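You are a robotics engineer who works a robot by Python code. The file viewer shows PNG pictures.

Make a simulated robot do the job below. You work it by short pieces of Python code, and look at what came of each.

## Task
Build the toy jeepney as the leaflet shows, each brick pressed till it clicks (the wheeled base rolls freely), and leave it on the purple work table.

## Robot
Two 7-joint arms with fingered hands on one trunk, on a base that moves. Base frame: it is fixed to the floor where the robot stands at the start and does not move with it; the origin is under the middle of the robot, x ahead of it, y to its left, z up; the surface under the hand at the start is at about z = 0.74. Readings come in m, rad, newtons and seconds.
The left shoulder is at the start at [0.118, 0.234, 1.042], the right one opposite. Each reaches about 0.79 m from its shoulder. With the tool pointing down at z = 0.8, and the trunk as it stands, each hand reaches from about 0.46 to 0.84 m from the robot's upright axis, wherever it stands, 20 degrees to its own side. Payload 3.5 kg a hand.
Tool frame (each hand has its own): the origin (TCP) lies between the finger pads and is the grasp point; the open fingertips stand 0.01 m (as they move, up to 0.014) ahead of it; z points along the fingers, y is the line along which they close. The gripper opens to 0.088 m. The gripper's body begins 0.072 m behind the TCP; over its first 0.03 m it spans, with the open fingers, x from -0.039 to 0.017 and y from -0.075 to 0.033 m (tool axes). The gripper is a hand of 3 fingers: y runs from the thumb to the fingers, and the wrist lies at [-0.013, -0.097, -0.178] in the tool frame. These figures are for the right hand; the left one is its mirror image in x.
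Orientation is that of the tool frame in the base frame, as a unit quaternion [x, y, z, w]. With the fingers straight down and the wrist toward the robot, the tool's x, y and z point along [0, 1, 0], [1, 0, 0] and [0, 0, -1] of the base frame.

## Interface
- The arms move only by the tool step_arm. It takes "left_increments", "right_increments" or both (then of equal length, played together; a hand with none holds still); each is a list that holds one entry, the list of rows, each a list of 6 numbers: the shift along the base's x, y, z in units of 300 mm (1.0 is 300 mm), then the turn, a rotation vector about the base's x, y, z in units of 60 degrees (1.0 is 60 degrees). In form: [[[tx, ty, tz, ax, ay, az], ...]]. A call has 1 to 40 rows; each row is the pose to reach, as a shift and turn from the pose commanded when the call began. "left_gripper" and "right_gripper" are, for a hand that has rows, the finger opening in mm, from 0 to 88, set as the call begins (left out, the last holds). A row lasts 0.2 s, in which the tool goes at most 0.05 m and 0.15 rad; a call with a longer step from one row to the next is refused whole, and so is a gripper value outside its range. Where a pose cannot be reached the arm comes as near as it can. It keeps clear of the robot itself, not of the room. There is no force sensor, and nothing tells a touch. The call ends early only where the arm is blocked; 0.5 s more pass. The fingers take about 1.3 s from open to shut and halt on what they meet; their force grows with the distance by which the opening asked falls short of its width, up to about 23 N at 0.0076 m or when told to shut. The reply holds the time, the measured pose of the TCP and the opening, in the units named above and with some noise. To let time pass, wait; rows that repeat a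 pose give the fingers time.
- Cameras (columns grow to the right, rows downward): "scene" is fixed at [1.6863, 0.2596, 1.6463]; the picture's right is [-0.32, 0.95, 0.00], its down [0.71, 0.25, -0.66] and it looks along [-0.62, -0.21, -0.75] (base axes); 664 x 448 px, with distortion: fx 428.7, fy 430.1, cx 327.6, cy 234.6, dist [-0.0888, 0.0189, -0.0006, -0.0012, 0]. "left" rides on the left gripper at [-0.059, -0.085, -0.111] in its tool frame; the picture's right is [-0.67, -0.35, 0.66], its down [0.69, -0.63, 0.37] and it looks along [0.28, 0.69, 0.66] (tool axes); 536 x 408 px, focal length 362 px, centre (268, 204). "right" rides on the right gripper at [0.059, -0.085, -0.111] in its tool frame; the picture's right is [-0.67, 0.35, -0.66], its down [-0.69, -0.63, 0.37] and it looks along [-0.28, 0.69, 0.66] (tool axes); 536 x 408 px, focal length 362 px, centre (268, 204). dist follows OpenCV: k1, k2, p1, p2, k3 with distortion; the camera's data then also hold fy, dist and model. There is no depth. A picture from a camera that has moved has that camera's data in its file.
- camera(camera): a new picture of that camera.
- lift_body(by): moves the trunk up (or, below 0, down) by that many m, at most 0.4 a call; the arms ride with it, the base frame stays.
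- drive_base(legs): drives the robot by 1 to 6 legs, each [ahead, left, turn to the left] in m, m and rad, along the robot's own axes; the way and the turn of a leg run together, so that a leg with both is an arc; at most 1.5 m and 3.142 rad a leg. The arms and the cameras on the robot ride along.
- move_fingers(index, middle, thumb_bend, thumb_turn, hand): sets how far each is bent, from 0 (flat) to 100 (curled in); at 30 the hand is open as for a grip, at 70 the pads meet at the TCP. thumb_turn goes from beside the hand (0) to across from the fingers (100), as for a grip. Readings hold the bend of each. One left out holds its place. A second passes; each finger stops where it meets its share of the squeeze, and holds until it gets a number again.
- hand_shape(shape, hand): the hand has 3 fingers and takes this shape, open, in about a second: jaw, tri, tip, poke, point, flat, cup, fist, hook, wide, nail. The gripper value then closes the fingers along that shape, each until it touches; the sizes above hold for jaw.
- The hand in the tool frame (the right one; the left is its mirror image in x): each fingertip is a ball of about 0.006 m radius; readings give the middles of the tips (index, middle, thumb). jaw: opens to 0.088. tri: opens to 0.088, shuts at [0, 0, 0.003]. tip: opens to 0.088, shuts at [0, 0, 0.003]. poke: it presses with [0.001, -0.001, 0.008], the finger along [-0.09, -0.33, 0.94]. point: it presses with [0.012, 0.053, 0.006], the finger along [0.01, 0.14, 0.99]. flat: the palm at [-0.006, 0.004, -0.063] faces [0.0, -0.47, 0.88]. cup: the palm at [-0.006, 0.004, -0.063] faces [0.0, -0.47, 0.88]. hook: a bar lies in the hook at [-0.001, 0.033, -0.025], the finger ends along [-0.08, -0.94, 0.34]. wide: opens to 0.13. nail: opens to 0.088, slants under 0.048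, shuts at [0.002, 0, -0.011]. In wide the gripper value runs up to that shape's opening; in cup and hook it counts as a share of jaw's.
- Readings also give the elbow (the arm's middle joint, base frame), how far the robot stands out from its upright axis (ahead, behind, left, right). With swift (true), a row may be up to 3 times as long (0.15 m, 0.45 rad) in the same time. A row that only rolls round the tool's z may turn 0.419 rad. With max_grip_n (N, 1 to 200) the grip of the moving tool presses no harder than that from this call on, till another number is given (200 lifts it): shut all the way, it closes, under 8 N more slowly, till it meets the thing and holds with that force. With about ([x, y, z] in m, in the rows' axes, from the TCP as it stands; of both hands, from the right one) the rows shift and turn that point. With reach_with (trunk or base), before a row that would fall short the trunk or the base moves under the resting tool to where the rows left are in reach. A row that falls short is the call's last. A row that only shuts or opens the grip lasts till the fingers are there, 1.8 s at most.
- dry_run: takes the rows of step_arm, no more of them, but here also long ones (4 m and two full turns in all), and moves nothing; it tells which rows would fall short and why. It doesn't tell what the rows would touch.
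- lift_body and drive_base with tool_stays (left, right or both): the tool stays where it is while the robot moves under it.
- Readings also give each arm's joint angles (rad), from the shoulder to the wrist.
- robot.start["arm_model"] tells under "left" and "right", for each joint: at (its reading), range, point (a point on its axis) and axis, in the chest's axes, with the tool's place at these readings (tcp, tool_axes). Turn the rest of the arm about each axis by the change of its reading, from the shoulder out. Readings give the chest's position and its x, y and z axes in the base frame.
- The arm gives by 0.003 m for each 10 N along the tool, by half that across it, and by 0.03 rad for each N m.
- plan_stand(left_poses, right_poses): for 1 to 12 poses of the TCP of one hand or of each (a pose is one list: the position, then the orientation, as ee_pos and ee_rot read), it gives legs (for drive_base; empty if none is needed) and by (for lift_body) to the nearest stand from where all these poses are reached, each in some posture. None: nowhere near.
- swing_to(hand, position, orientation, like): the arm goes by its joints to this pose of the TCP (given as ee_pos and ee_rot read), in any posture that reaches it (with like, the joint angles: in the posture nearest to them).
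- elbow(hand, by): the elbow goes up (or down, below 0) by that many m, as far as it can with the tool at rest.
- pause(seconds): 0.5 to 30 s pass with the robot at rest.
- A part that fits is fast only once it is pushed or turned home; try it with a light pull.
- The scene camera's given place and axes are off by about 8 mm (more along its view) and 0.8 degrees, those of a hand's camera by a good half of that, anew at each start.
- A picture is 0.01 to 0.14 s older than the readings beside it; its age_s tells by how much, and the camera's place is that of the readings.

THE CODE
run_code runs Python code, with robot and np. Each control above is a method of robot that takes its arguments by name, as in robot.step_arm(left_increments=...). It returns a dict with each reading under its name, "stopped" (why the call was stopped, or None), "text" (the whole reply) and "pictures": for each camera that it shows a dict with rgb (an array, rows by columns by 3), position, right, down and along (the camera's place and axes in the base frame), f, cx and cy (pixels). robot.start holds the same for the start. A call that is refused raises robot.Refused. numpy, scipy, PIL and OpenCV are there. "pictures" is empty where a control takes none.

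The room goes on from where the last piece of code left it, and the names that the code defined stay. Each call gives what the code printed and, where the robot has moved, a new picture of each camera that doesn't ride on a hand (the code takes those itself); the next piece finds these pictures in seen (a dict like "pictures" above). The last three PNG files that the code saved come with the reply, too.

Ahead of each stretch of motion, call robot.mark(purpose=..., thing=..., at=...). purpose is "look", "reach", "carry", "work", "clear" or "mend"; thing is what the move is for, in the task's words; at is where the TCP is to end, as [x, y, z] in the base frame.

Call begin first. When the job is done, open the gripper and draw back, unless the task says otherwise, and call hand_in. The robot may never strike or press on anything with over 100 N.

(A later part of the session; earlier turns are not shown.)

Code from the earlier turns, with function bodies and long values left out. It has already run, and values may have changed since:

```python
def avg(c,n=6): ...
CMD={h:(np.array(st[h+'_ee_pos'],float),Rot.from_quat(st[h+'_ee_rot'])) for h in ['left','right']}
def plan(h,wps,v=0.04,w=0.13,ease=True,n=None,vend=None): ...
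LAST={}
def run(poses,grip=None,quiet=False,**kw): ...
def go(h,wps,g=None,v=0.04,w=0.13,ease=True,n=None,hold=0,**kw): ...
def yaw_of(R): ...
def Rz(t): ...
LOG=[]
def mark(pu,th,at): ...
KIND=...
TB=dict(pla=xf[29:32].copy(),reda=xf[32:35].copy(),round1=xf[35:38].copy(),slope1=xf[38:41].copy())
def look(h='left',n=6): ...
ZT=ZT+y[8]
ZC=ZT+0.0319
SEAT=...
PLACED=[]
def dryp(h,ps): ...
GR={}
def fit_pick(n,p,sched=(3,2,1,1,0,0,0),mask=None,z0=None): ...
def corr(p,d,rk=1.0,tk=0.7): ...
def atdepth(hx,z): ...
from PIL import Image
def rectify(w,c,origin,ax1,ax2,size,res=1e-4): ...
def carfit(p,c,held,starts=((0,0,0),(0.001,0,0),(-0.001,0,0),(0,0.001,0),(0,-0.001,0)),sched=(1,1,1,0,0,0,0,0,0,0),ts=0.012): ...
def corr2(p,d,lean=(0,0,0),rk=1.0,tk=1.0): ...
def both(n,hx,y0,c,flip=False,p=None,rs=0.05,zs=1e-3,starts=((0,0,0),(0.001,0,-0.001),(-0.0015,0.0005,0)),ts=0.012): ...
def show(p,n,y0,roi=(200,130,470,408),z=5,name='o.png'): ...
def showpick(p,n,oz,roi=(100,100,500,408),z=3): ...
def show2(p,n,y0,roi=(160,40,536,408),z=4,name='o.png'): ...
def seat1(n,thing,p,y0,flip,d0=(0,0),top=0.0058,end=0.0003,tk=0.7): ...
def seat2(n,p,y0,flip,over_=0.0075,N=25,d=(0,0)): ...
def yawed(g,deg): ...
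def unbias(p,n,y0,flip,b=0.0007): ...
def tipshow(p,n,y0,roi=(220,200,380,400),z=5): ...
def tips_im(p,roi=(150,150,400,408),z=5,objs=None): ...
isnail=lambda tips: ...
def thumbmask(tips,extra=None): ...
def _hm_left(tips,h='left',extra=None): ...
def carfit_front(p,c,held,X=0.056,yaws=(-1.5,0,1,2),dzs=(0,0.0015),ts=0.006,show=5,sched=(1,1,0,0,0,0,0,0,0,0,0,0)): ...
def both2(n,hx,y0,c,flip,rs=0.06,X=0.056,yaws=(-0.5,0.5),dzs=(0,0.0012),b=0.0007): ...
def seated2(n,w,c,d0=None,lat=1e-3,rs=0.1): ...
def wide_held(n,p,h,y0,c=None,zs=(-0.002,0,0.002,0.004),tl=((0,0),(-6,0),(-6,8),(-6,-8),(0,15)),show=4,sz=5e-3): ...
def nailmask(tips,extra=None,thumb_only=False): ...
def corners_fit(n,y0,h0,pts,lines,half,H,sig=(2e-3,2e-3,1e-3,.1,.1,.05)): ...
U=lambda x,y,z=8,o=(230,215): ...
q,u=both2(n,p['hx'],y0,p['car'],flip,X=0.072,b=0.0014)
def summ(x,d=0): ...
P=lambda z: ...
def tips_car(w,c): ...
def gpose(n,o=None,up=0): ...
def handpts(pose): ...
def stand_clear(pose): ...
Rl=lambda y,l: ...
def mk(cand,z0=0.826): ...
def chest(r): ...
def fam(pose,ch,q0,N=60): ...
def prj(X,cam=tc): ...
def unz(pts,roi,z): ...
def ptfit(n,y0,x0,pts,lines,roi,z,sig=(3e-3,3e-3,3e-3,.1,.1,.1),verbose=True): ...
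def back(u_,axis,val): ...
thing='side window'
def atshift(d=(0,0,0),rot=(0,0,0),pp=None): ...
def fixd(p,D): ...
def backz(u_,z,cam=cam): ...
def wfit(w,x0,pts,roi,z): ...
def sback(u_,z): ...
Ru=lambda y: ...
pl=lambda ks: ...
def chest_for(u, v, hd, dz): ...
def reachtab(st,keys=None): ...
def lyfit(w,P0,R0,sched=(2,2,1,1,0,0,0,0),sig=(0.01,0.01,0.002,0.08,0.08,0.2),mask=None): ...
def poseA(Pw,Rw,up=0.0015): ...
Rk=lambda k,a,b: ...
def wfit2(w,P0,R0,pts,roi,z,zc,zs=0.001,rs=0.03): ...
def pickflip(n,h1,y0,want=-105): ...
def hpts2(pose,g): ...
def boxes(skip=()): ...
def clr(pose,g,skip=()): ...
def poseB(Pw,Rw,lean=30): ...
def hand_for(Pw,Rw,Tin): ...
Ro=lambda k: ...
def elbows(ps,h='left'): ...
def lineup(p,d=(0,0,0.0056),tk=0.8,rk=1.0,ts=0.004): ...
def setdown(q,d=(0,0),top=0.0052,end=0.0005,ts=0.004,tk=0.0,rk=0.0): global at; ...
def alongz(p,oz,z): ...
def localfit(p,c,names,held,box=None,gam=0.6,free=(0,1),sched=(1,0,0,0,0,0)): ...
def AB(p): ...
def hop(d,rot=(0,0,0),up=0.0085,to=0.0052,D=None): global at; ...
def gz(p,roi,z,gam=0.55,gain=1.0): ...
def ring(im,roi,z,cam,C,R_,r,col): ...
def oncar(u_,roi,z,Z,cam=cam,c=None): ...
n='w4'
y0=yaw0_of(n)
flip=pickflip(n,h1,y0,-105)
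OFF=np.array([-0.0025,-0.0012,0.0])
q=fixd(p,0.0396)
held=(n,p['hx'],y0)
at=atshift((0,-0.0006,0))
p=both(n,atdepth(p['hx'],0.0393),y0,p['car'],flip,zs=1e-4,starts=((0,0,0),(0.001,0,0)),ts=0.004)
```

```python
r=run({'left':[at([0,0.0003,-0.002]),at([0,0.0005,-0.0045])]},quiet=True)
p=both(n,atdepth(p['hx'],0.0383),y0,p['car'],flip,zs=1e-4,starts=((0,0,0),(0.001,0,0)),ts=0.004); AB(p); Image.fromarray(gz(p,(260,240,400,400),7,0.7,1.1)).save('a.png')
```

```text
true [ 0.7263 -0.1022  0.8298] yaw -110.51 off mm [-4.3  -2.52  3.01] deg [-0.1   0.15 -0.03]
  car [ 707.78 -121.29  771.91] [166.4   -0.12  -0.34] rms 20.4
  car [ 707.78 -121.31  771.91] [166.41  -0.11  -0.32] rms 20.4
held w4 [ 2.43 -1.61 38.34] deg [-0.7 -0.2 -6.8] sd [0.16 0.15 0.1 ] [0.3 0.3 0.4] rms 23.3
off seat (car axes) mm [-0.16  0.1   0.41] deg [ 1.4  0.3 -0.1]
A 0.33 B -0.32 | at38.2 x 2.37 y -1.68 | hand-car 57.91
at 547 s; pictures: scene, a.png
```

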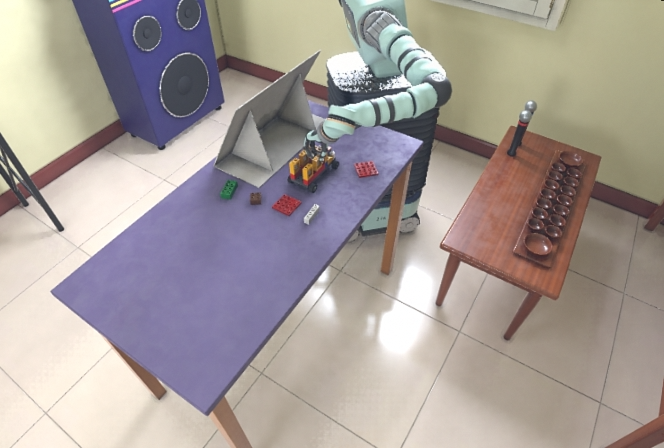

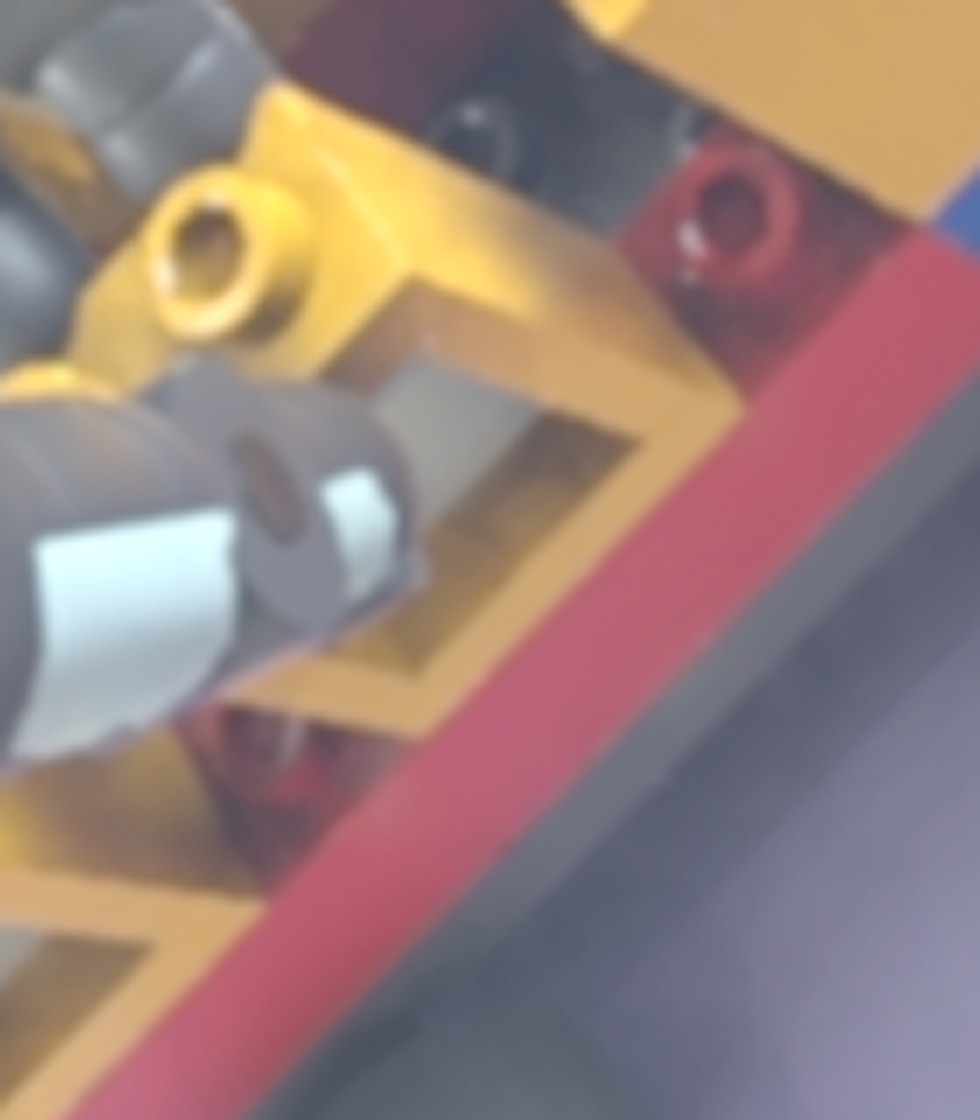

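```python
r=run({'left':[at([0,0.001,-0.0075])]},quiet=True)
p=both(n,atdepth(p['hx'],0.0375),y0,p['car'],flip,zs=1e-4,starts=((0,0,0),),ts=0.004); AB(p)
PLACED.append(n)
for k in ('w4','w1','w3','screen'): o,objs=seated2(k,p,p['car'],lat=2e-4,rs=0.05)
```

```text
true [ 0.7278 -0.1021  0.8283] yaw -110.54 off mm [-2.75 -1.92  4.53] deg [-0.09  0.06 -0.06]
  car [ 709.43 -120.29  771.58] [166.33  -0.12  -0.31] rms 20.8
held w4 [ 2.49 -2.43 37.51] deg [ 0.4 -0.1 -6.7] sd [0.15 0.14 0.1 ] [0.3 0.3 0.4] rms 22.4
off seat (car axes) mm [-0.36  0.16  0.09] deg [ 0.3  0.6 -0.1]
A 0.21 B -0.39 | at38.2 x 2.77 y -2.08 | hand-car 56.76
car [ 709.42 -120.29  771.56] [166.32  -0.13  -0.33] w4 [-0.13 -0.05  0.43] [ 0.1  0.2 -0.4] rms 20.9
car [ 709.4  -120.31  771.51] [166.33  -0.1   -0.38] w1 [-0.14 -0.03  0.  ] [-0.4  0.  -0.3] rms 20.8
car [ 709.43 -120.28  771.59] [166.31  -0.14  -0.33] w3 [-0.11 -0.03  0.32] [1.5 0.1 1.4] rms 20.9
car [ 709.44 -120.25  771.63] [166.36  -0.17  -0.26] screen [-0.01  0.08 -0.14] [ 0.1 -0.2 -0. ] rms 20.8
at 547 s; pictures: scene
```

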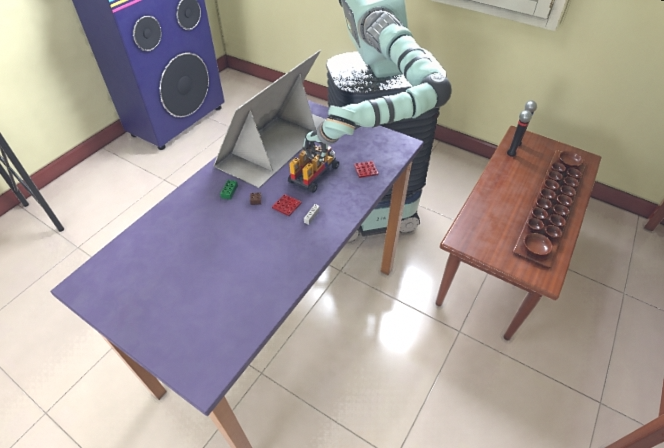

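View /workdir/runs/start0/lfr.png

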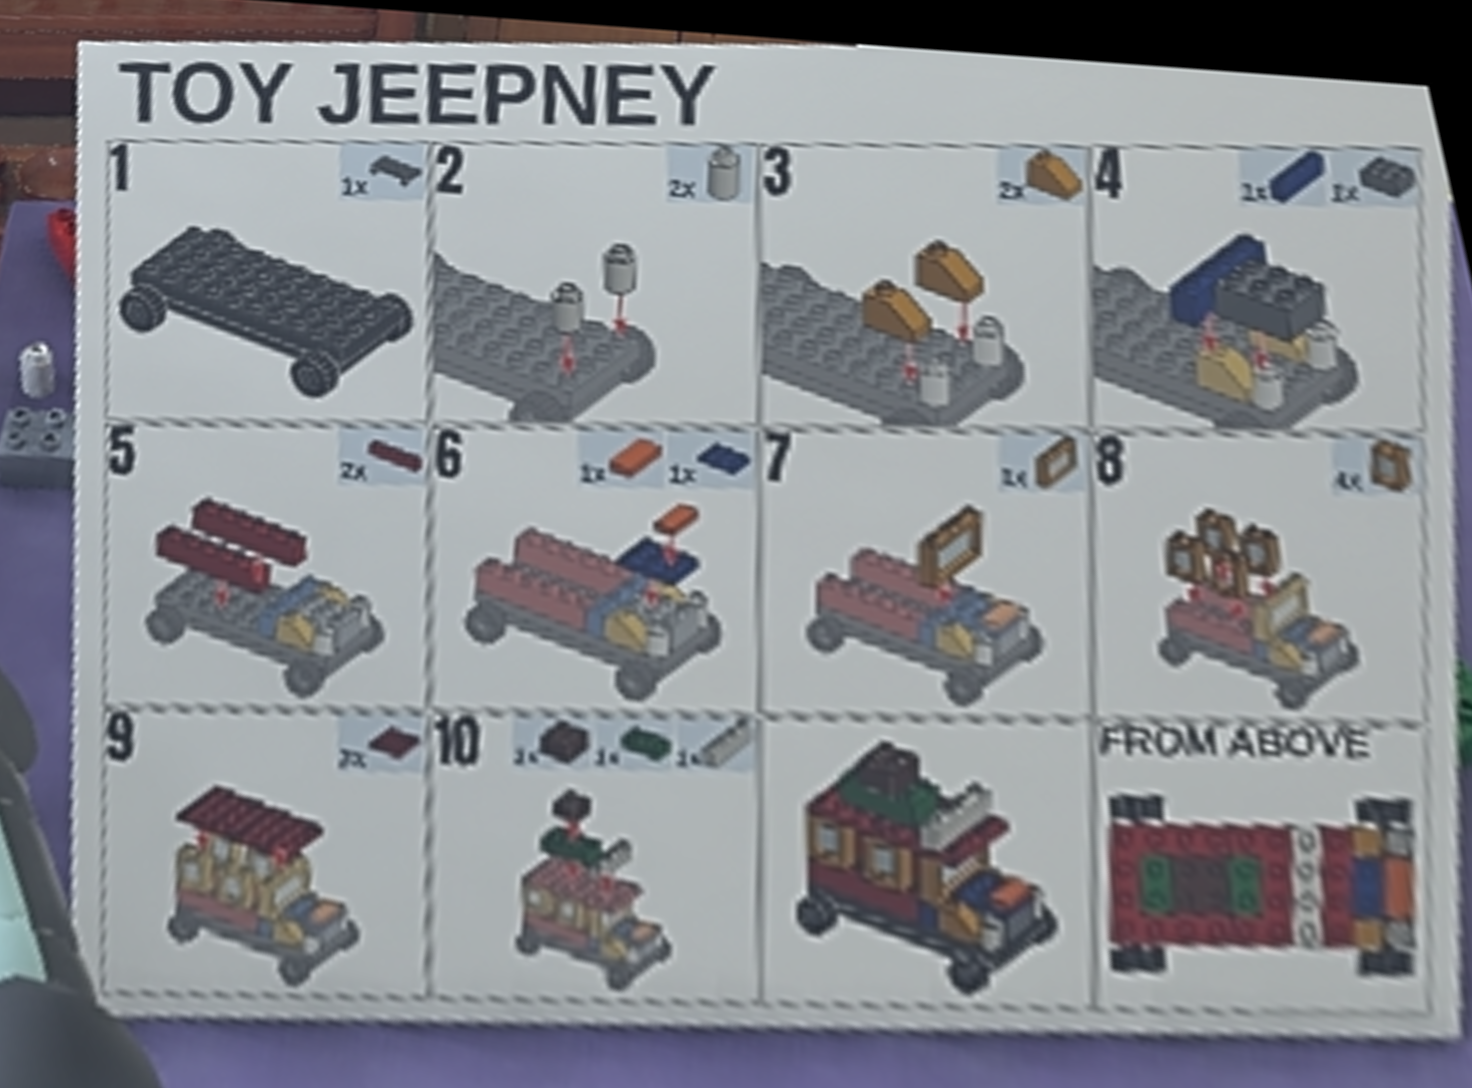

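```python
import time, inspect
s=avg('scene',8); print(type(s), s.keys() if hasattr(s,'keys') else s.shape)
im=s['rgb'] if hasattr(s,'keys') else s
Image.fromarray(np.clip(im,0,255).astype('uint8')).resize((1660,1120),Image.LANCZOS).save('s.png')
print(GR); print(KIND); print(TB); print(OFF); print(SEAT)
print(LAST['r']['text'])
```

```text
<class 'dict'> dict_keys(['position', 'right', 'down', 'along', 'f', 'cx', 'cy', 'fy', 'dist', 'model', 'age_s', 'rgb'])
{'slope1': (-0.0025, 0, 0.0148, 90), 'slope2': (-0.0025, 0, 0.0148, 90), 'grey': (0, 0.0022, 0.0165, 180), 'blue': (0, 0.0015, 0.015, 180), 'reda': (-0.001, 0, 0.0152, -90), 'redb': (-0.0003, 0, 0.0155, 90), 'bplate': (0.0022, 0, 0.0102, 90), 'tile': (0, -0.0008, -0.006, 180), 'screen': (0, 0.001, 0.029, 180), 'w1': (0, 0.0016, 0.027, 180), 'w2': (0, 0.0016, 0.027, 180), 'w3': (-0.0007, 0, 0.039, -90), 'w4': (-0.0007, 0, 0.039, -90)}
{'car': 'base', 'round1': 'round', 'round2': 'round', 'slope1': 'slope', 'slope2': 'slope', 'grey': 'b2x3', 'blue': 'b1x4', 'reda': 'b1x6', 'redb': 'b1x6', 'bplate': 'p2x3', 'tile': 'tile', 'w1': 'win2', 'w2': 'win2', 'w3': 'win2', 'w4': 'win2', 'pla': 'p4x4', 'plb': 'p4x4', 'white': 'b1x4', 'brown': 'b2x2', 'green': 'b2x4', 'screen': 'win4'}
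{'pla': array([0.6338, 0.0302, 0.5568]), 'reda': array([ 0.7824, -0.0111, -0.003 ]), 'round1': array([ 1.0557, -0.1918,  0.    ]), 'slope1': array([ 0.5757, -0.1281,  1.7687]), 'slope2': array([0.8376, 0.0504, 2.9347]), 'w2': array([0.7504, 0.057 , 2.3645]), 'w3': array([0.8783, 0.0057, 1.5758]), 'w4': array([ 0.9265, -0.0164,  1.6924]), 'plb': array([ 0.8646, -0.1501, -0.2251]), 'white': array([ 0.8856, -0.0644, -0.1581]), 'brown': array([ 0.8757, -0.2454,  0.435 ]), 'green': array([ 0.8652, -0.3404,  0.1229]), 'round2': array([ 0.407 , -0.0075,  0.006 ]), 'grey': array([ 0.4053, -0.0671, -0.3041]), 'blue': array([0.5339, 0.0815, 0.1591]), 'redb': array([0.4472, 0.0821, 1.7043]), 'bplate': array([ 0.5228, -0.0835,  2.2614]), 'tile': array([ 0.4553, -0.0184,  0.9074]), 'w1': array([ 0.7727, -0.0248,  2.9016]), 'screen': array([ 0.3424, -0.2805,  1.6623])}
[-0.0025 -0.0012  0.    ]
{'round1': (0.072, -0.024, 0, 0), 'round2': (0.072, 0.024, 0, 0), 'slope1': (0.048, 0.024, 0, 0), 'slope2': (0.048, -0.024, 0, 0), 'grey': (0.056, 0, 0, 0), 'blue': (0.024, 0, 0, 90), 'reda': (-0.032, 0.024, 0, 0), 'redb': (-0.032, -0.024, 0, 0), 'bplate': (0.056, 0, 0.0192, 0), 'tile': (0.072, 0, 0.025599999999999998, 90), 'screen': (0.024, 0, 0.0192, 90), 'pla': (-0.048, 0, 0.0576, 0), 'plb': (0.016, 0, 0.0576, 0), 'green': (-0.032, 0, 0.06399999999999999, 0), 'brown': (-0.032, 0, 0.0832, 0), 'white': (0.024, 0, 0.06399999999999999, 90), 'w1': (-0.064, -0.024, 0.0192, 0), 'w2': (-0.064, 0.024, 0.0192, 0), 'w3': (-0.016, 0.024, 0.0192, 0), 'w4': (-0.016, -0.024, 0.0192, 0)}
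clock: 547.0
left_ee_pos: [0.7259, -0.1014, 0.8298]
left_ee_rot: [0.984, -0.179, 0.003, 0.006]
left_grip_width: 0.0109
left_shape: jaw
left_bend: [69.0, 70.0, 63.0, 100.0]
left_fingertips: [[-0.0058, 0.0096, 0.0021], [0.0115, 0.0083, 0.0019], [0.0005, -0.0142, 0.0017]]
left_joint angles: [-0.466, 1.346, 0.621, 1.721, 2.433, -1.405, -0.738]
left_elbow: [0.5781, 0.1985, 1.0258]
right_ee_pos: [-0.1053, -0.6226, 1.1148]
right_ee_rot: [0.996, 0.094, -0.004, 0.001]
right_grip_width: 0.0398
right_shape: jaw
right_bend: [52.0, 52.0, 50.0, 100.0]
right_fingertips: [[0.0057, 0.0261, 0.003], [-0.0106, 0.0266, 0.0028], [0.0008, -0.0266, 0.0015]]
right_joint angles: [1.101, 2.564, -0.705, 2.021, -1.386, 1.196, -3.002]
right_elbow: [-0.2758, -0.2792, 1.2636]
left joints allow a turn about the tool's z of: [1.047, -2.618]
trunk travel left (down, up): [-0.15, 0.305]
robot x, y, heading: [0.1025, -0.0566, -1.033]
stands out: [0.431, 0.261, 0.645, 0.517]
chest position: [0.1255, -0.0927, 1.0667]
chest axes: [[0.4961, -0.8333, -0.2438], [0.8594, 0.5114, 0.0006], [0.1242, -0.2098, 0.9698]]
at 547 s; pictures: s.png
```

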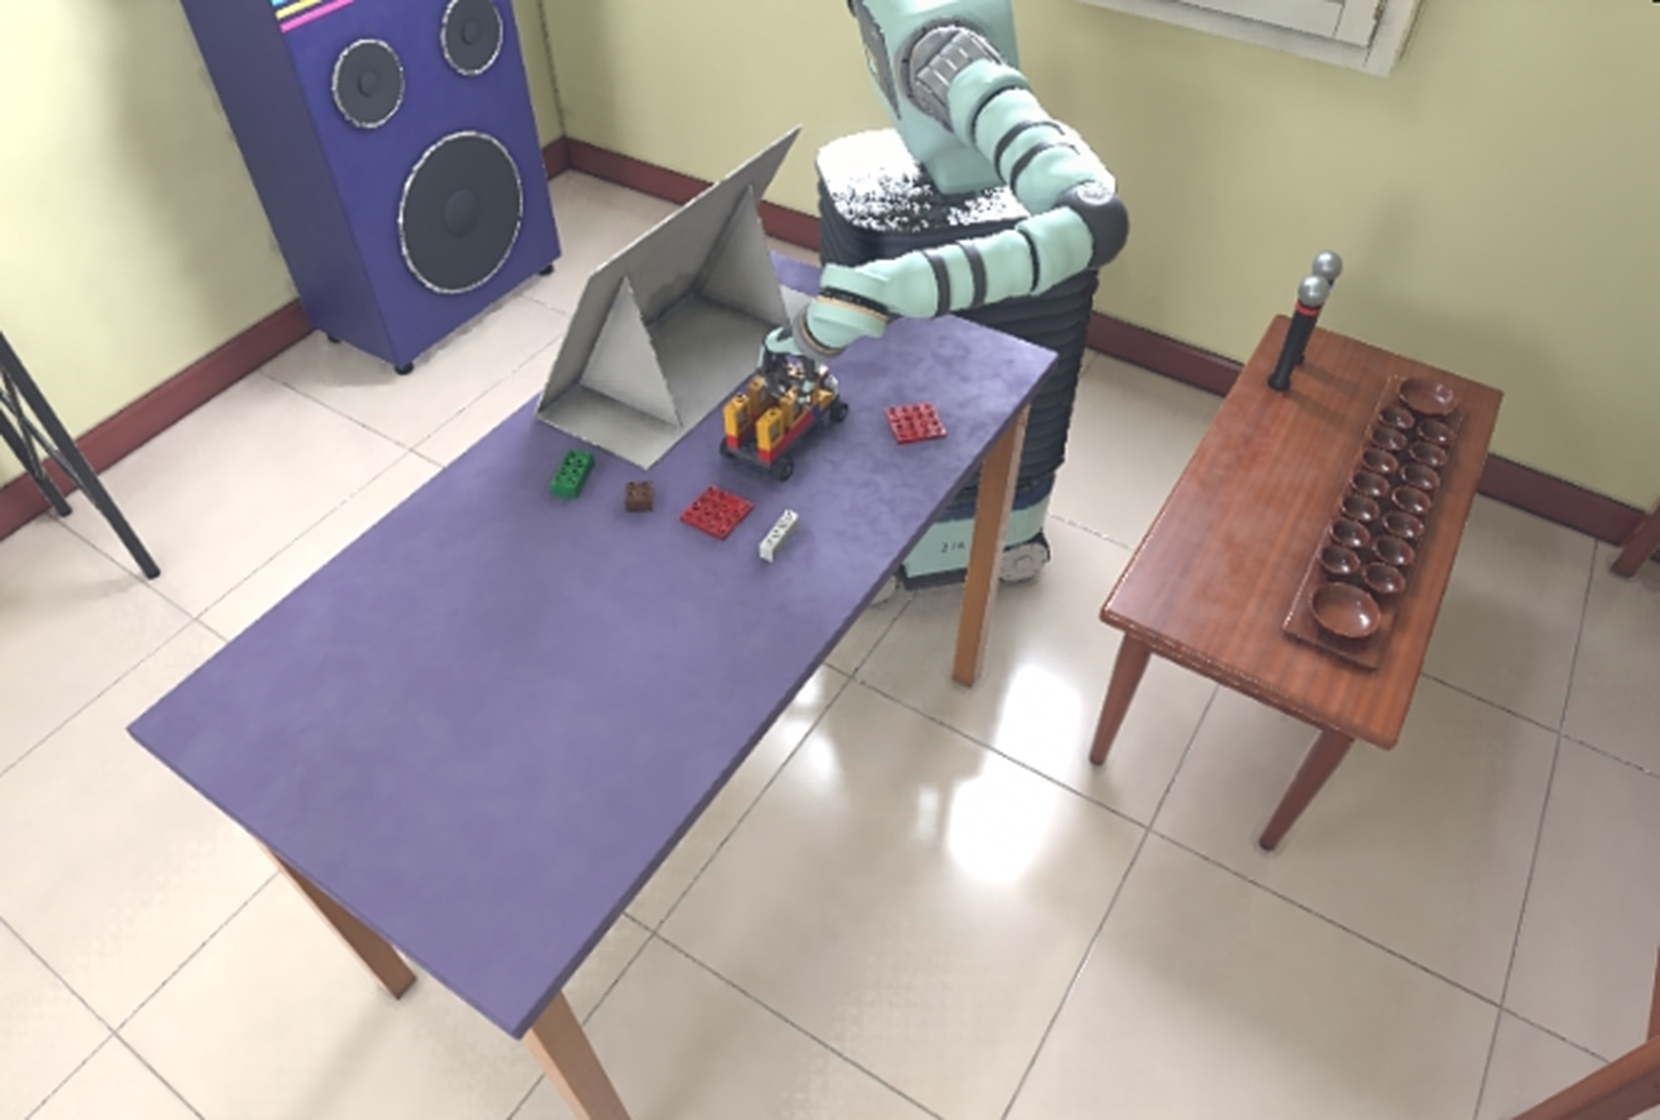

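```python
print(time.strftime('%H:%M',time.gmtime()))
import os
print(os.getcwd()); print(sorted([f for f in os.listdir('.') if f.endswith('.png')])[:80])
for k,v_ in list(globals().items()):
    if isinstance(v_,dict) and 'rgb' in v_ and 'tips' in v_:
        print(k,(np.array(v_['tips'])*1e3).round(1).tolist(),(v_['pos']*1e3).round(0))
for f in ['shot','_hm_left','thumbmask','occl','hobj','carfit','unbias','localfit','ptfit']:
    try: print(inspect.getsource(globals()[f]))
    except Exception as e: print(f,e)
```

```text
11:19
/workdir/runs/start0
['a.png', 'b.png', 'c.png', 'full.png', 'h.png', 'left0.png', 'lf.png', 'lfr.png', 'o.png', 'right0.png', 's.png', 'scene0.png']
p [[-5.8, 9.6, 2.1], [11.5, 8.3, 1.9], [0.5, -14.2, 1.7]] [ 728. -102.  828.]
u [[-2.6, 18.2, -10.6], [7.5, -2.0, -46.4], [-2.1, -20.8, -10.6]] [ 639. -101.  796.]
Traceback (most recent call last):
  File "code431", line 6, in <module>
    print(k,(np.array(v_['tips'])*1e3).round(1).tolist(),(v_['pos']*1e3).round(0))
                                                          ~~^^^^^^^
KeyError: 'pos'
at 547 s; pictures: none, as the robot has not moved
```

```python
for k,v_ in list(globals().items()):
    if isinstance(v_,dict) and 'rgb' in v_ and 'tips' in v_:
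        print(k,(np.array(v_['tips'])*1e3).round(1).tolist(),(np.array(v_.get('pos',[0,0,0]))*1e3).round(0))
    elif isinstance(v_,dict) and 'left_fingertips' in v_:
        print('R',k,v_['left_shape'],v_['left_grip_width'],v_['left_bend'],(np.array(v_['left_fingertips'])*1e3).round(1).tolist(),v_['clock'])
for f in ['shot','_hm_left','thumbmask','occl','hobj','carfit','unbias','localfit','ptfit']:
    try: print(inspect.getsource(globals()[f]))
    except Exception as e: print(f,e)
tips_im(u,roi=(100,120,420,408),z=4)
```

```text
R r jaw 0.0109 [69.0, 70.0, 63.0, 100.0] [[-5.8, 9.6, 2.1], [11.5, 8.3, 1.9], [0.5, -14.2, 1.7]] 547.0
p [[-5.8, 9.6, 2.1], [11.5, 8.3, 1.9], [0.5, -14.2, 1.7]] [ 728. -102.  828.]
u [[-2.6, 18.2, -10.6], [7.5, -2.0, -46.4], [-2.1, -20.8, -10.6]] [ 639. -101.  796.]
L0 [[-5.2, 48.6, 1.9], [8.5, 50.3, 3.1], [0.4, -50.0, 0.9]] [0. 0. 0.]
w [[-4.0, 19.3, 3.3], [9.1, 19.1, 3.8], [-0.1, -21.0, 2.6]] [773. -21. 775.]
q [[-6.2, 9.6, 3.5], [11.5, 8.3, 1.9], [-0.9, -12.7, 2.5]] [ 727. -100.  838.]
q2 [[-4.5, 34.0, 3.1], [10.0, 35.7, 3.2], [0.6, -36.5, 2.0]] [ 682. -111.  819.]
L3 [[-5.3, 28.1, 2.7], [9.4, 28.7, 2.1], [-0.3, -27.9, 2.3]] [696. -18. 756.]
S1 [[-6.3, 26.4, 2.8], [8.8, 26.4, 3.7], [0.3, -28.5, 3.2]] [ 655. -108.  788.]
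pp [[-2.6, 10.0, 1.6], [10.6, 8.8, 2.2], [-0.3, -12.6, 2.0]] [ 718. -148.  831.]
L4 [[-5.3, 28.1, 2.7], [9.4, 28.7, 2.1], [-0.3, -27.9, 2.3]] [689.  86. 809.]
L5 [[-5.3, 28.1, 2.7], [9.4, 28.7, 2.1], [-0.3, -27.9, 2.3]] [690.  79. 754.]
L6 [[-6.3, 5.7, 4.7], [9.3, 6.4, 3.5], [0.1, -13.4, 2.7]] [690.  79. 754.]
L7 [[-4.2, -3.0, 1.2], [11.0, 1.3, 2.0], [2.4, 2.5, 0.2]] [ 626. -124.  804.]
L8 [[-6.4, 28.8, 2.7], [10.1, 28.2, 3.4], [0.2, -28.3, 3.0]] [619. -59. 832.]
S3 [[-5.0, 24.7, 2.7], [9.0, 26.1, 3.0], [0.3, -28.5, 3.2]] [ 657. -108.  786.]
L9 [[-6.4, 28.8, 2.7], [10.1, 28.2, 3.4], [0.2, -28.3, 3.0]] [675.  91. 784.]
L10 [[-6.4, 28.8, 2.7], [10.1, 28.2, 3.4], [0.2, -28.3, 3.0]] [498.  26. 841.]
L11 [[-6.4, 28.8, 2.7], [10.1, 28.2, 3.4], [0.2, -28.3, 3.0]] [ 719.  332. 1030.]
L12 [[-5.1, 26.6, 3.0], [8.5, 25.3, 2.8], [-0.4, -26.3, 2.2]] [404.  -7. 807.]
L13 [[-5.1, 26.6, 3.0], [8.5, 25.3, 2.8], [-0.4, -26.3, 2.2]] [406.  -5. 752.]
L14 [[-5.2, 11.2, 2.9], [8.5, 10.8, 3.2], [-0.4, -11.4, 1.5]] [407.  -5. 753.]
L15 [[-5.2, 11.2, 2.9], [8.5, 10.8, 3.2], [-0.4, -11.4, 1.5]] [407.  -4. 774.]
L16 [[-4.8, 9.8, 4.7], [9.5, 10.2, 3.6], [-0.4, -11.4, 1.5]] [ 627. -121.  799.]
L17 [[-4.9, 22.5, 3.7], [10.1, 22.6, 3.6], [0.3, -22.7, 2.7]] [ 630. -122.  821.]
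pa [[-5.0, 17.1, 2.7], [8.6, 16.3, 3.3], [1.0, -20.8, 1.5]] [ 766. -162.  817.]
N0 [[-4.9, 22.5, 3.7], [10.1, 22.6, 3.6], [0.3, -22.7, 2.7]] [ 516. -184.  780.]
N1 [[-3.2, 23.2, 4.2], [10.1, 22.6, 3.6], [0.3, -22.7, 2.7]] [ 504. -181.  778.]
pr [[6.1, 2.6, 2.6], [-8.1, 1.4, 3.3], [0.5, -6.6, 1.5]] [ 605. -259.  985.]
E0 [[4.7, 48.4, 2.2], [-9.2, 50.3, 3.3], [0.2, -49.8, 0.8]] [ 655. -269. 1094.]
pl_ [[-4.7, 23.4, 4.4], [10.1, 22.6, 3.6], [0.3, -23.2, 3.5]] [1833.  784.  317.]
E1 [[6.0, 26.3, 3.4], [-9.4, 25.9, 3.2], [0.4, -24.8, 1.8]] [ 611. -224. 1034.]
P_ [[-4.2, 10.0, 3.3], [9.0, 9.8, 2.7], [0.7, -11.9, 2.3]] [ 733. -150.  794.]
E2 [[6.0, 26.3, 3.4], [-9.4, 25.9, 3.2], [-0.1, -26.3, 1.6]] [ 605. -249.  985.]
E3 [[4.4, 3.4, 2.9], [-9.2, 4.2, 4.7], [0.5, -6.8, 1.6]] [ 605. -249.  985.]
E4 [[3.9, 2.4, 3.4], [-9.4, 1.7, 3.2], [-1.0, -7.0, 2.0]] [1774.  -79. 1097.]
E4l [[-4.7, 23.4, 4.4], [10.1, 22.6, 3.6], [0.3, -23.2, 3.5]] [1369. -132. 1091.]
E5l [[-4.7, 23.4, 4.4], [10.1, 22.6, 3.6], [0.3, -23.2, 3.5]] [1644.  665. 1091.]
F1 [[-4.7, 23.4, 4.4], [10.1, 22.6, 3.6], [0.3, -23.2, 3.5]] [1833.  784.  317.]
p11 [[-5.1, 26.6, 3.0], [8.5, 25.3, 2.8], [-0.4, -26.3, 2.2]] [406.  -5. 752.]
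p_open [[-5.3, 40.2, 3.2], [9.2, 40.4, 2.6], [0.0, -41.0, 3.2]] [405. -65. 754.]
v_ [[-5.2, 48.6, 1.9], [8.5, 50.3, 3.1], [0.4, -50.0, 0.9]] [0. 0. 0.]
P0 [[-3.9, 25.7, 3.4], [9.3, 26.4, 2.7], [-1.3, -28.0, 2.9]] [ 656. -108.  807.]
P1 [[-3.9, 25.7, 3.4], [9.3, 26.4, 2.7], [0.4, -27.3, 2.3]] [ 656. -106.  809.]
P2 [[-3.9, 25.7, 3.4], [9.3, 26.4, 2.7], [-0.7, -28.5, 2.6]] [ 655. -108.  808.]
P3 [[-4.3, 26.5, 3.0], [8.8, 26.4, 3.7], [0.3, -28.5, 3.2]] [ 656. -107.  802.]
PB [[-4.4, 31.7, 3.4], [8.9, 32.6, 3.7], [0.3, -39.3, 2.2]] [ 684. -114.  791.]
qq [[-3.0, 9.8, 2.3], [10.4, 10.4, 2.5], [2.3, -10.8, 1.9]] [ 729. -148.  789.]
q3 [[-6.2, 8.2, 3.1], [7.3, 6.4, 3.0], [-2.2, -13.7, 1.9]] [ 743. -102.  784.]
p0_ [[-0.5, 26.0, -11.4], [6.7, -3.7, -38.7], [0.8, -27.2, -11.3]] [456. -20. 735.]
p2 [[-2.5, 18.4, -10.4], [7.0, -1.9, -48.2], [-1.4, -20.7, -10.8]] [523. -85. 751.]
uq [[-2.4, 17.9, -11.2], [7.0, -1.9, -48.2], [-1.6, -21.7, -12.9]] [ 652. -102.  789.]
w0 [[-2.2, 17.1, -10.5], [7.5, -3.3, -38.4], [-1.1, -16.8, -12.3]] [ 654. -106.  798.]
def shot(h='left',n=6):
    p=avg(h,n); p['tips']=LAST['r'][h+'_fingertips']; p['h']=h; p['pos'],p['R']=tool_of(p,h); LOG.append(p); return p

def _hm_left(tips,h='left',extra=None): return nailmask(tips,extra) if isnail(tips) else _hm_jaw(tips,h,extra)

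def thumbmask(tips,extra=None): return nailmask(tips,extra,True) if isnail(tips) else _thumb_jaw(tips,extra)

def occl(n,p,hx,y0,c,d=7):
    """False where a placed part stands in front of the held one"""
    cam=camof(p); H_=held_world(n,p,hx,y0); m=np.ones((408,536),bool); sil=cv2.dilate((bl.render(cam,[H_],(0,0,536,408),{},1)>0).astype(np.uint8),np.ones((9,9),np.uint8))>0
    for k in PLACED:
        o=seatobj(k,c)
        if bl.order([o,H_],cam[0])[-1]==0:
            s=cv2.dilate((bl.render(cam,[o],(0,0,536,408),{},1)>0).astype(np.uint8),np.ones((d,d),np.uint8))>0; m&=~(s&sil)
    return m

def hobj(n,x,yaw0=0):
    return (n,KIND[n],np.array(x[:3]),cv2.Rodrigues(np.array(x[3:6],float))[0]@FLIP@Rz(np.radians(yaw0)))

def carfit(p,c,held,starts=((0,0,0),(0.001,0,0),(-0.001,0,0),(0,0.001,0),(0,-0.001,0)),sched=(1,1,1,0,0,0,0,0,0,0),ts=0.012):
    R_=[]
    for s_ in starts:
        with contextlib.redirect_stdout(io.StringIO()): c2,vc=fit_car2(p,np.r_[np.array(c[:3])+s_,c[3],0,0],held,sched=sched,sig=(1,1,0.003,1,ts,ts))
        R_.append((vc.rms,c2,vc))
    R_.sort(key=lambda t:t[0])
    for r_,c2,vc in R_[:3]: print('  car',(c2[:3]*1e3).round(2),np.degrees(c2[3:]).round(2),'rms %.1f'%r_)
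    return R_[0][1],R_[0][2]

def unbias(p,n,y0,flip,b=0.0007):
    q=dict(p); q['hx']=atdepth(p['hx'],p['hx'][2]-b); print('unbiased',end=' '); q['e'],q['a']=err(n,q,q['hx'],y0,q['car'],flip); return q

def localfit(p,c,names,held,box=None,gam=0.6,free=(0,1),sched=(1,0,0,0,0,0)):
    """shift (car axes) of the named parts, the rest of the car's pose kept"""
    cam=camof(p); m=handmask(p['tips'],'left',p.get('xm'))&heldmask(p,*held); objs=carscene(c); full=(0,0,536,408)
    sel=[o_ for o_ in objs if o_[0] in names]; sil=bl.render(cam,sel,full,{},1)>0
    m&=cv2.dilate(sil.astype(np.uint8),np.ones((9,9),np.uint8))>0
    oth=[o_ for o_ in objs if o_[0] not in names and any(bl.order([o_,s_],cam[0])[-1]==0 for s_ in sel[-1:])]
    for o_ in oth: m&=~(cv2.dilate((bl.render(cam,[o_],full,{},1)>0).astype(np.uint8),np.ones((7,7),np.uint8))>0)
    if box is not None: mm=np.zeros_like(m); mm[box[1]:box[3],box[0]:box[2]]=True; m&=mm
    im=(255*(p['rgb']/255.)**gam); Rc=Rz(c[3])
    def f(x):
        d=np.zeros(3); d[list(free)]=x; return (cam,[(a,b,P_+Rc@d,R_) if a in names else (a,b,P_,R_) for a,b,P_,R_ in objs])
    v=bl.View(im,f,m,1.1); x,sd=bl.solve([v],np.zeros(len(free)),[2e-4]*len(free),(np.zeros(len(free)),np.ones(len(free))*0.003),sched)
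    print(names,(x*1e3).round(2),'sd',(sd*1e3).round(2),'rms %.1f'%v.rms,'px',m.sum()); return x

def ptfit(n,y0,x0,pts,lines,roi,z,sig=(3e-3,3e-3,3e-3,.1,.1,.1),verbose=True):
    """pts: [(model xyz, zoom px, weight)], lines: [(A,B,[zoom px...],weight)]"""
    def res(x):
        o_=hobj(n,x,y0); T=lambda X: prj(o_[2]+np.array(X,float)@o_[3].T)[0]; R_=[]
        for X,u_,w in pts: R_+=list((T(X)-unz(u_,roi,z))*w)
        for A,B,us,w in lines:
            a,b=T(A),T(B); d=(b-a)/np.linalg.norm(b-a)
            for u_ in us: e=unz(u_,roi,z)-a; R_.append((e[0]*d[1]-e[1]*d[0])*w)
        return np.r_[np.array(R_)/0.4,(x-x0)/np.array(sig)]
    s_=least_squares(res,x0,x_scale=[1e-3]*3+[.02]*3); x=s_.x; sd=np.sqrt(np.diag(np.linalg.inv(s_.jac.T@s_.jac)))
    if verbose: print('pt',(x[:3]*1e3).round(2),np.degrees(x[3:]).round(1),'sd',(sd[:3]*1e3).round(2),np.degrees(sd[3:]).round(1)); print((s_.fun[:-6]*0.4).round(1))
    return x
at 547 s; pictures: o.png
```

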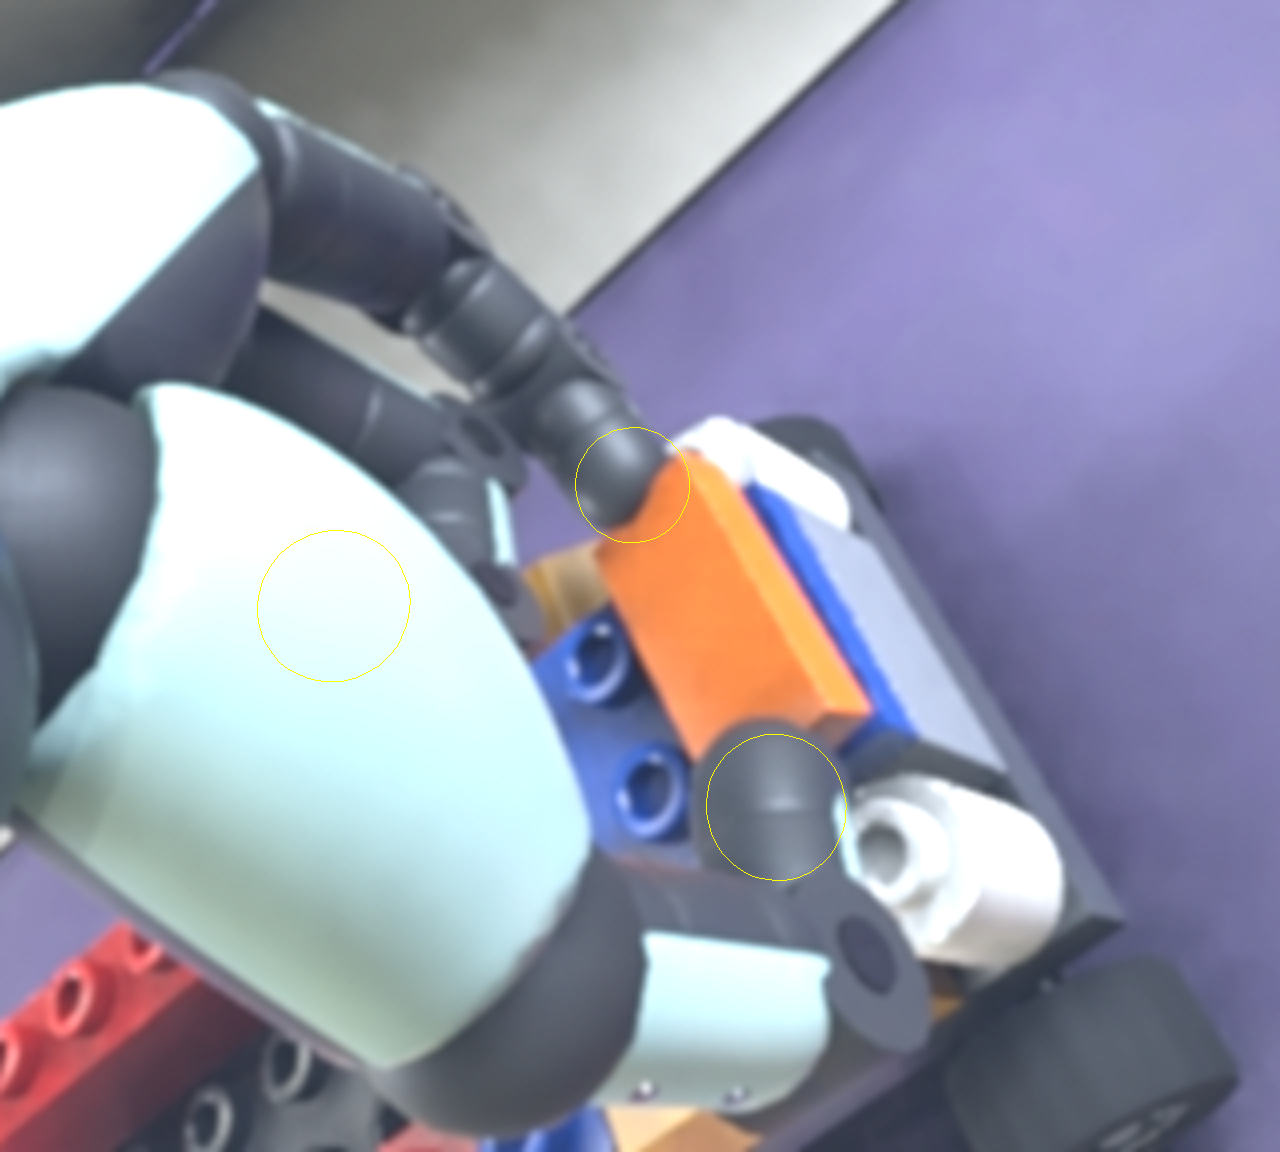

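```python
print(len(LOG))
for i,q_ in enumerate(LOG):
    if q_.get('h')!='left': continue
    near=np.linalg.norm(q_['pos'][:2]-TB['bplate'][:2])<0.05 and q_['pos'][2]<0.80
    if isnail(q_['tips']) or near:
        t_=np.array(q_['tips']); W_=q_['pos']+q_['R'].apply(t_)
        print(i,(q_['pos']*1e3).round(1),'tips',(t_*1e3).round(1).tolist(),'tip z above table',((W_[:,2]-ZT)*1e3).round(1),'gap',round((t_[0,1]-t_[2,1])*1e3,1),'off',(q_.get('off',np.zeros(3))*1e3).round(1), (np.array(q_['hx'][:3])*1e3).round(1) if 'hx' in q_ else '')
```

```text
343
215 [521.3 -79.1 796.3] tips [[-4.4, 27.8, 2.9], [8.5, 29.1, 3.3], [0.2, -28.9, 2.8]] tip z above table [53.7 53.3 53.9] gap 56.7 off [ 1.5  2.4 -2.9] 
216 [520.7 -81.4 750.7] tips [[-4.4, 27.8, 2.9], [8.5, 29.1, 3.3], [0.2, -28.9, 2.8]] tip z above table [8.3 7.8 8.2] gap 56.7 off [ 1.3  0.7 -0.5] 
217 [521.4 -79.8 747.9] tips [[-5.4, 21.0, 2.8], [8.7, 20.8, 3.5], [-0.2, -25.4, 2.9]] tip z above table [5.5 4.7 5.3] gap 46.4 off [ 1.7  2.7 -1.7] [ 2.3 -0.2 10.2]
218 [520.4 -81.7 752.6] tips [[-5.2, 14.0, 1.8], [9.3, 15.5, 1.9], [-0.9, -17.5, 1.7]] tip z above table [11.3 11.1 11.3] gap 31.5 off [0.7 0.8 2.3] [ 2.4 -1.1 13.5]
219 [520.7 -80.6 748.9] tips [[-5.8, 26.4, 4.0], [9.2, 24.8, 3.5], [0.0, -26.1, 2.4]] tip z above table [5.4 5.9 6.8] gap 52.5 off [ 1.   1.9 -1.9] 
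220 [520.  -80.2 751.1] tips [[-4.9, 17.5, 4.3], [8.7, 17.5, 3.0], [-0.2, -21.6, 3.0]] tip z above table [7.1 8.4 8.4] gap 39.1 off [0.3 2.3 0.2] [ 3.2 -0.5 11.7]
221 [520.3 -81.4 749.5] tips [[-4.9, 17.5, 4.3], [8.7, 17.5, 3.0], [-0.1, -21.5, 3.6]] tip z above table [5.6 6.9 6.2] gap 39.0 off [0.6 1.1 3.2] [ 3.5 -0.4 10.9]
222 [520.3 -81.6 749.2] tips [[-5.5, 23.4, 3.5], [9.0, 26.2, 2.3], [-0.5, -27.4, 2.3]] tip z above table [6.2 7.4 7.1] gap 50.8 off [0.5 1.  2.1] [ 3.3 -0.2  9.9]
223 [520.6 -80.4 763.1] tips [[-1.1, 26.2, -10.6], [8.1, -3.2, -40.5], [-0.3, -26.9, -11.7]] tip z above table [34.1 64.  35.2] gap 53.1 off [ 0.9  2.2 -0.9] 
224 [523.7 -84.  733.8] tips [[-1.1, 26.2, -10.6], [6.4, -2.8, -39.6], [-0.1, -26.7, -11.6]] tip z above table [ 4.9 33.7  5.6] gap 52.9 off [ 1.7  1.9 -1.1] [-1.1  0.2 -4.6]
225 [522.  -84.6 733.5] tips [[-0.4, 20.0, -10.5], [6.4, -2.8, -39.6], [-1.2, -22.9, -11.9]] tip z above table [ 4.4 33.4  5.7] gap 42.9 off [-0.1  1.3  0.2] [-1.  -0.1 -5.3]
226 [523.4 -84.6 751.2] tips [[-2.5, 18.4, -10.4], [7.0, -2.8, -46.6], [-1.4, -20.7, -10.8]] tip z above table [22.  58.1 22.3] gap 39.1 off [ 1.3  1.2 -2.1] [ 0.1  1.3 -1.3]
227 [523.2 -84.6 751. ] tips [[-2.5, 18.4, -10.4], [7.0, -1.9, -48.2], [-1.4, -20.7, -10.8]] tip z above table [21.9 59.6 22.1] gap 39.1 off [ 1.1  1.2 -2.3] 
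228 [ 650.2 -101.4  796.6] tips [[-2.5, 18.4, -10.4], [7.0, -1.9, -48.2], [-1.4, -20.7, -10.8]] tip z above table [ 65.3 104.1  70.2] gap 39.1 off [ 2.   2.8 -2.1] [-0.   1.3 -1. ]
229 [ 652.  -105.3  794.4] tips [[-2.5, 18.4, -10.4], [7.0, -1.9, -48.2], [-1.4, -20.7, -10.8]] tip z above table [ 63.2 101.6  67.9] gap 39.1 off [ 1.   1.  -1.7] [-0.2  0.9 -1.4]
230 [ 652.2 -103.4  791.9] tips [[-2.5, 18.4, -10.4], [7.0, -1.9, -48.2], [-1.4, -20.7, -10.8]] tip z above table [60.7 99.1 65.4] gap 39.1 off [1.6 2.3 0.9] [-0.2  1.1 -1.5]
231 [ 652.2 -103.   791.6] tips [[-2.0, 18.9, -9.9], [7.0, -1.9, -48.2], [-1.4, -20.7, -10.8]] tip z above table [59.8 98.8 65.1] gap 39.6 off [1.7 1.6 1.2] [-0.3  1.  -2.1]
232 [ 652.2 -102.3  789.1] tips [[-2.4, 17.9, -11.2], [7.0, -1.9, -48.2], [-1.6, -21.7, -12.9]] tip z above table [58.8 96.4 64.9] gap 39.6 off [1.7 2.4 2.6] [-0.5  1.5 -4. ]
233 [ 653.3 -104.5  806.3] tips [[-1.1, 24.4, -10.0], [7.0, -3.3, -40.3], [-0.5, -25.5, -11.3]] tip z above table [ 76.7 107.   77.9] gap 49.9 off [ 2.1  1.6 -1.2] 
234 [ 652.9 -105.7  799.4] tips [[-2.8, 5.7, -10.2], [8.1, -3.5, -38.7], [-1.8, -8.2, -11.9]] tip z above table [70.  98.4 71.7] gap 13.9 off [2.2 1.  0.9] 
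235 [ 651.2 -108.8  793.6] tips [[-3.4, 5.2, -12.8], [8.0, -2.6, -39.4], [-2.2, -5.8, -14.3]] tip z above table [66.8 93.4 68.3] gap 11.0 off [ 0.5 -2.1  4.6] 
236 [ 650.9 -105.2  817.4] tips [[-0.8, 19.4, -10.1], [6.7, -3.7, -38.7], [-1.6, -20.0, -10.9]] tip z above table [ 87.9 116.4  88.7] gap 39.4 off [ 0.2  1.6 -0.6] 
237 [453.  -21.3 776.9] tips [[-0.8, 19.4, -10.1], [6.7, -3.7, -38.7], [-1.6, -20.0, -10.9]] tip z above table [47.4 75.9 48.1] gap 39.4 off [ 0.5  0.5 -1.7] 
238 [457.  -18.3 748.9] tips [[0.2, 26.6, -10.0], [6.7, -3.7, -38.7], [0.8, -27.2, -11.3]] tip z above table [19.3 47.9 20.5] gap 53.8 off [ 1.9  1.7 -2.7] 
239 [456.5 -19.6 734.6] tips [[-0.5, 26.0, -11.4], [6.7, -3.7, -38.7], [0.8, -27.2, -11.3]] tip z above table [ 6.6 33.7  6.1] gap 53.2 off [1.  0.8 0.6] 
240 [456.5 -19.2 734. ] tips [[-0.5, 20.8, -11.0], [6.7, -3.7, -38.7], [-0.3, -23.2, -11.7]] tip z above table [ 5.5 33.1  6. ] gap 44.0 off [1.1 1.1 0. ] [-1.   1.2 -4.1]
241 [455.5 -18.2 749.8] tips [[-1.9, 19.1, -9.9], [7.5, -2.0, -46.4], [-1.0, -21.2, -10.2]] tip z above table [20.1 56.5 20.3] gap 40.3 off [ 0.1  2.2 -0.3] [-1.1  0.9 -2.1]
242 [639.3 -99.2 802.7] tips [[-1.9, 19.1, -9.9], [7.5, -2.0, -46.4], [-1.0, -21.2, -10.2]] tip z above table [ 72.6 108.2  73.9] gap 40.3 off [ 2.9  2.1 -0.6] [-1.2  0.4 -2. ]
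243 [640.8 -98.8 799.2] tips [[-1.9, 19.1, -9.9], [7.5, -2.0, -46.4], [-1.0, -21.2, -10.2]] tip z above table [ 68.6 105.4  70.9] gap 40.3 off [ 3.4  3.3 -0.9] [-1.3  0.6 -2.1]
244 [ 639.  -100.7  795.9] tips [[-2.6, 18.2, -10.6], [7.5, -2.0, -46.4], [-2.1, -20.8, -10.6]] tip z above table [ 66.1 102.1  68. ] gap 39.0 off [ 2.1  1.7 -0. ] [-3.2  0.1 -3.4]
245 [635.7 -98.8 809. ] tips [[-1.0, 24.7, -10.8], [7.6, -3.2, -40.3], [-0.4, -26.5, -10.2]] tip z above table [ 80.3 109.7  79.6] gap 51.2 off [ 2.2  3.1 -1. ] 
246 [ 650.  -107.5  805.2] tips [[-2.2, 17.1, -10.5], [7.5, -3.3, -38.4], [-0.4, -18.2, -11.1]] tip z above table [ 75.1 104.1  77.7] gap 35.3 off [ 1.   1.2 -0.3] 
247 [ 653.6 -106.   797.9] tips [[-2.2, 17.1, -10.5], [7.5, -3.3, -38.4], [-1.1, -16.8, -12.3]] tip z above table [67.8 96.8 71.5] gap 33.9 off [2.6 2.2 1.4] 
248 [ 653.9 -106.9  797.1] tips [[-1.7, 16.7, -12.1], [7.5, -3.3, -38.4], [-1.1, -16.8, -12.3]] tip z above table [68.7 96.  70.6] gap 33.5 off [3.  1.4 7.1]
at 547 s; pictures: none, as the robot has not moved
```

```python
CAR=p['car'][:4].copy(); CAR[2]=ZC; print(CAR,np.degrees(CAR[3]))
GR['plb']=(0,0,-0.002,-90)
gp=gpose('plb',up=0.05); print(gp[0],yaw_of(gp[1]))
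for up in (0.05,0.0):
    g_=gpose('plb',up=up); print(clr(g_,80,('plb',)))
c0=CMD['left']
ps=plan('left',[(c0[0]+[0,0,0.034],None),(np.r_[(c0[0]*0.5+gp[0]*0.5)[:2],0.86],gp[1]),gp,gpose('plb')],v=0.042)
print(dryp('left',ps)); print(elbows(ps))
```

```text
[ 0.7094 -0.1203  0.7715  2.9029] 166.32599524908946
[ 0.8646 -0.1501  0.7876] -102.89793655443754
32brown
-11table
every row is in reach
([(0.51, 0.33, 1.03), (0.53, 0.32, 1.05), (0.55, 0.3, 1.06), (0.58, 0.27, 1.05), (0.6, 0.24, 1.02), (0.61, 0.22, 1.0), (0.61, 0.21, 0.98), (0.61, 0.2, 0.97)], array([ 0.53,  1.27, -0.24,  0.78,  2.43, -1.5 , -1.03]))
at 547 s; pictures: scene
```

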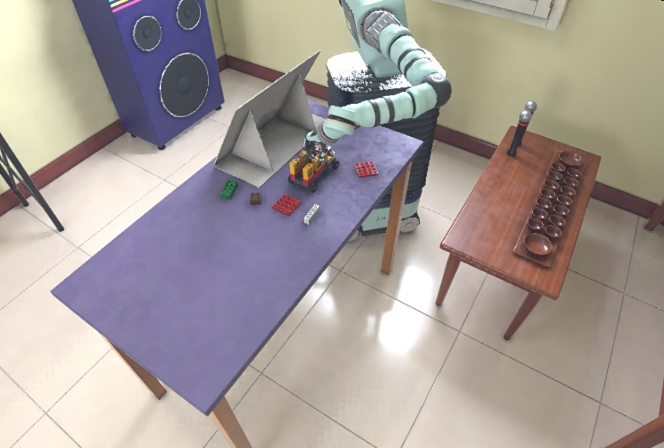

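```python
print([j['range'] for j in robot.start['arm_model']['left']['joints']] if 'joints' in robot.start['arm_model']['left'] else robot.start['arm_model']['left'].keys())
print(clr(gpose('plb',up=0.03),80,('plb',)))
LAST['rest']=at([0,0.0008,-0.0025]); mark('clear',thing,at([0,0,0.034])[0]); 
r=go('left',[LAST['rest']],n=1,quiet=True)
n='plb'; thing='roof plate'
c0=CMD['left']; gp=gpose(n,up=0.05); gp=(gp[0]-OFF,gp[1]); xy=lambda k,z: np.r_[(c0[0]*(1-k)+gp[0]*k)[:2],z]
ps=[c0]+plan('left',[(c0[0]+[0,0,0.026],None),(xy(0.25,0.864),None),(xy(0.62,0.860),gp[1]),(xy(0.93,0.822),gp[1]),gp],v=0.04)
print(dryp('left',ps)); print([clr(q_,28,('w4','plb')) for q_ in ps])
mark('reach',thing,gpose(n)[0]); r=run({'left':ps},{'left':28},quiet=True); print(r['left_joint angles'],r['stopped'])
r=robot.hand_shape(shape='nail',hand='left'); LAST['r']=r; LAST['thing']=thing; print(r['left_grip_width'],r['left_fingertips'])
p=look('left',10); o,oz,v=fit_pick(n,p,z0=ZT+p['off'][2]); showpick(p,n,oz,roi=(60,60,536,408))
```

```text
dict_keys(['at', 'range', 'point', 'axis', 'slides', 'tcp', 'tool_axes'])
18table
every row is in reach
['7w3', '16w3', '22w1', '20w1', '33w2', '54w2', '51table', '38table']
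[0.415, 1.346, -0.07, 0.942, 2.429, -1.571, -0.878] None
0.0779 [[-0.0014, 0.0479, 0.0012], [0.0075, -0.0017, -0.0361], [0.0, -0.0496, 0.001]]
true [ 0.8638 -0.1502  0.7883] yaw -102.88 off mm [-3.31 -1.37  0.65] deg [-0.11  0.03  0.02]
plb moved mm [ 0.  -0.9] yaw -13.0 rms 17.1 | free z 0.55 +- 0.18 rms 17.1
at 552 s; pictures: scene, o.png
```

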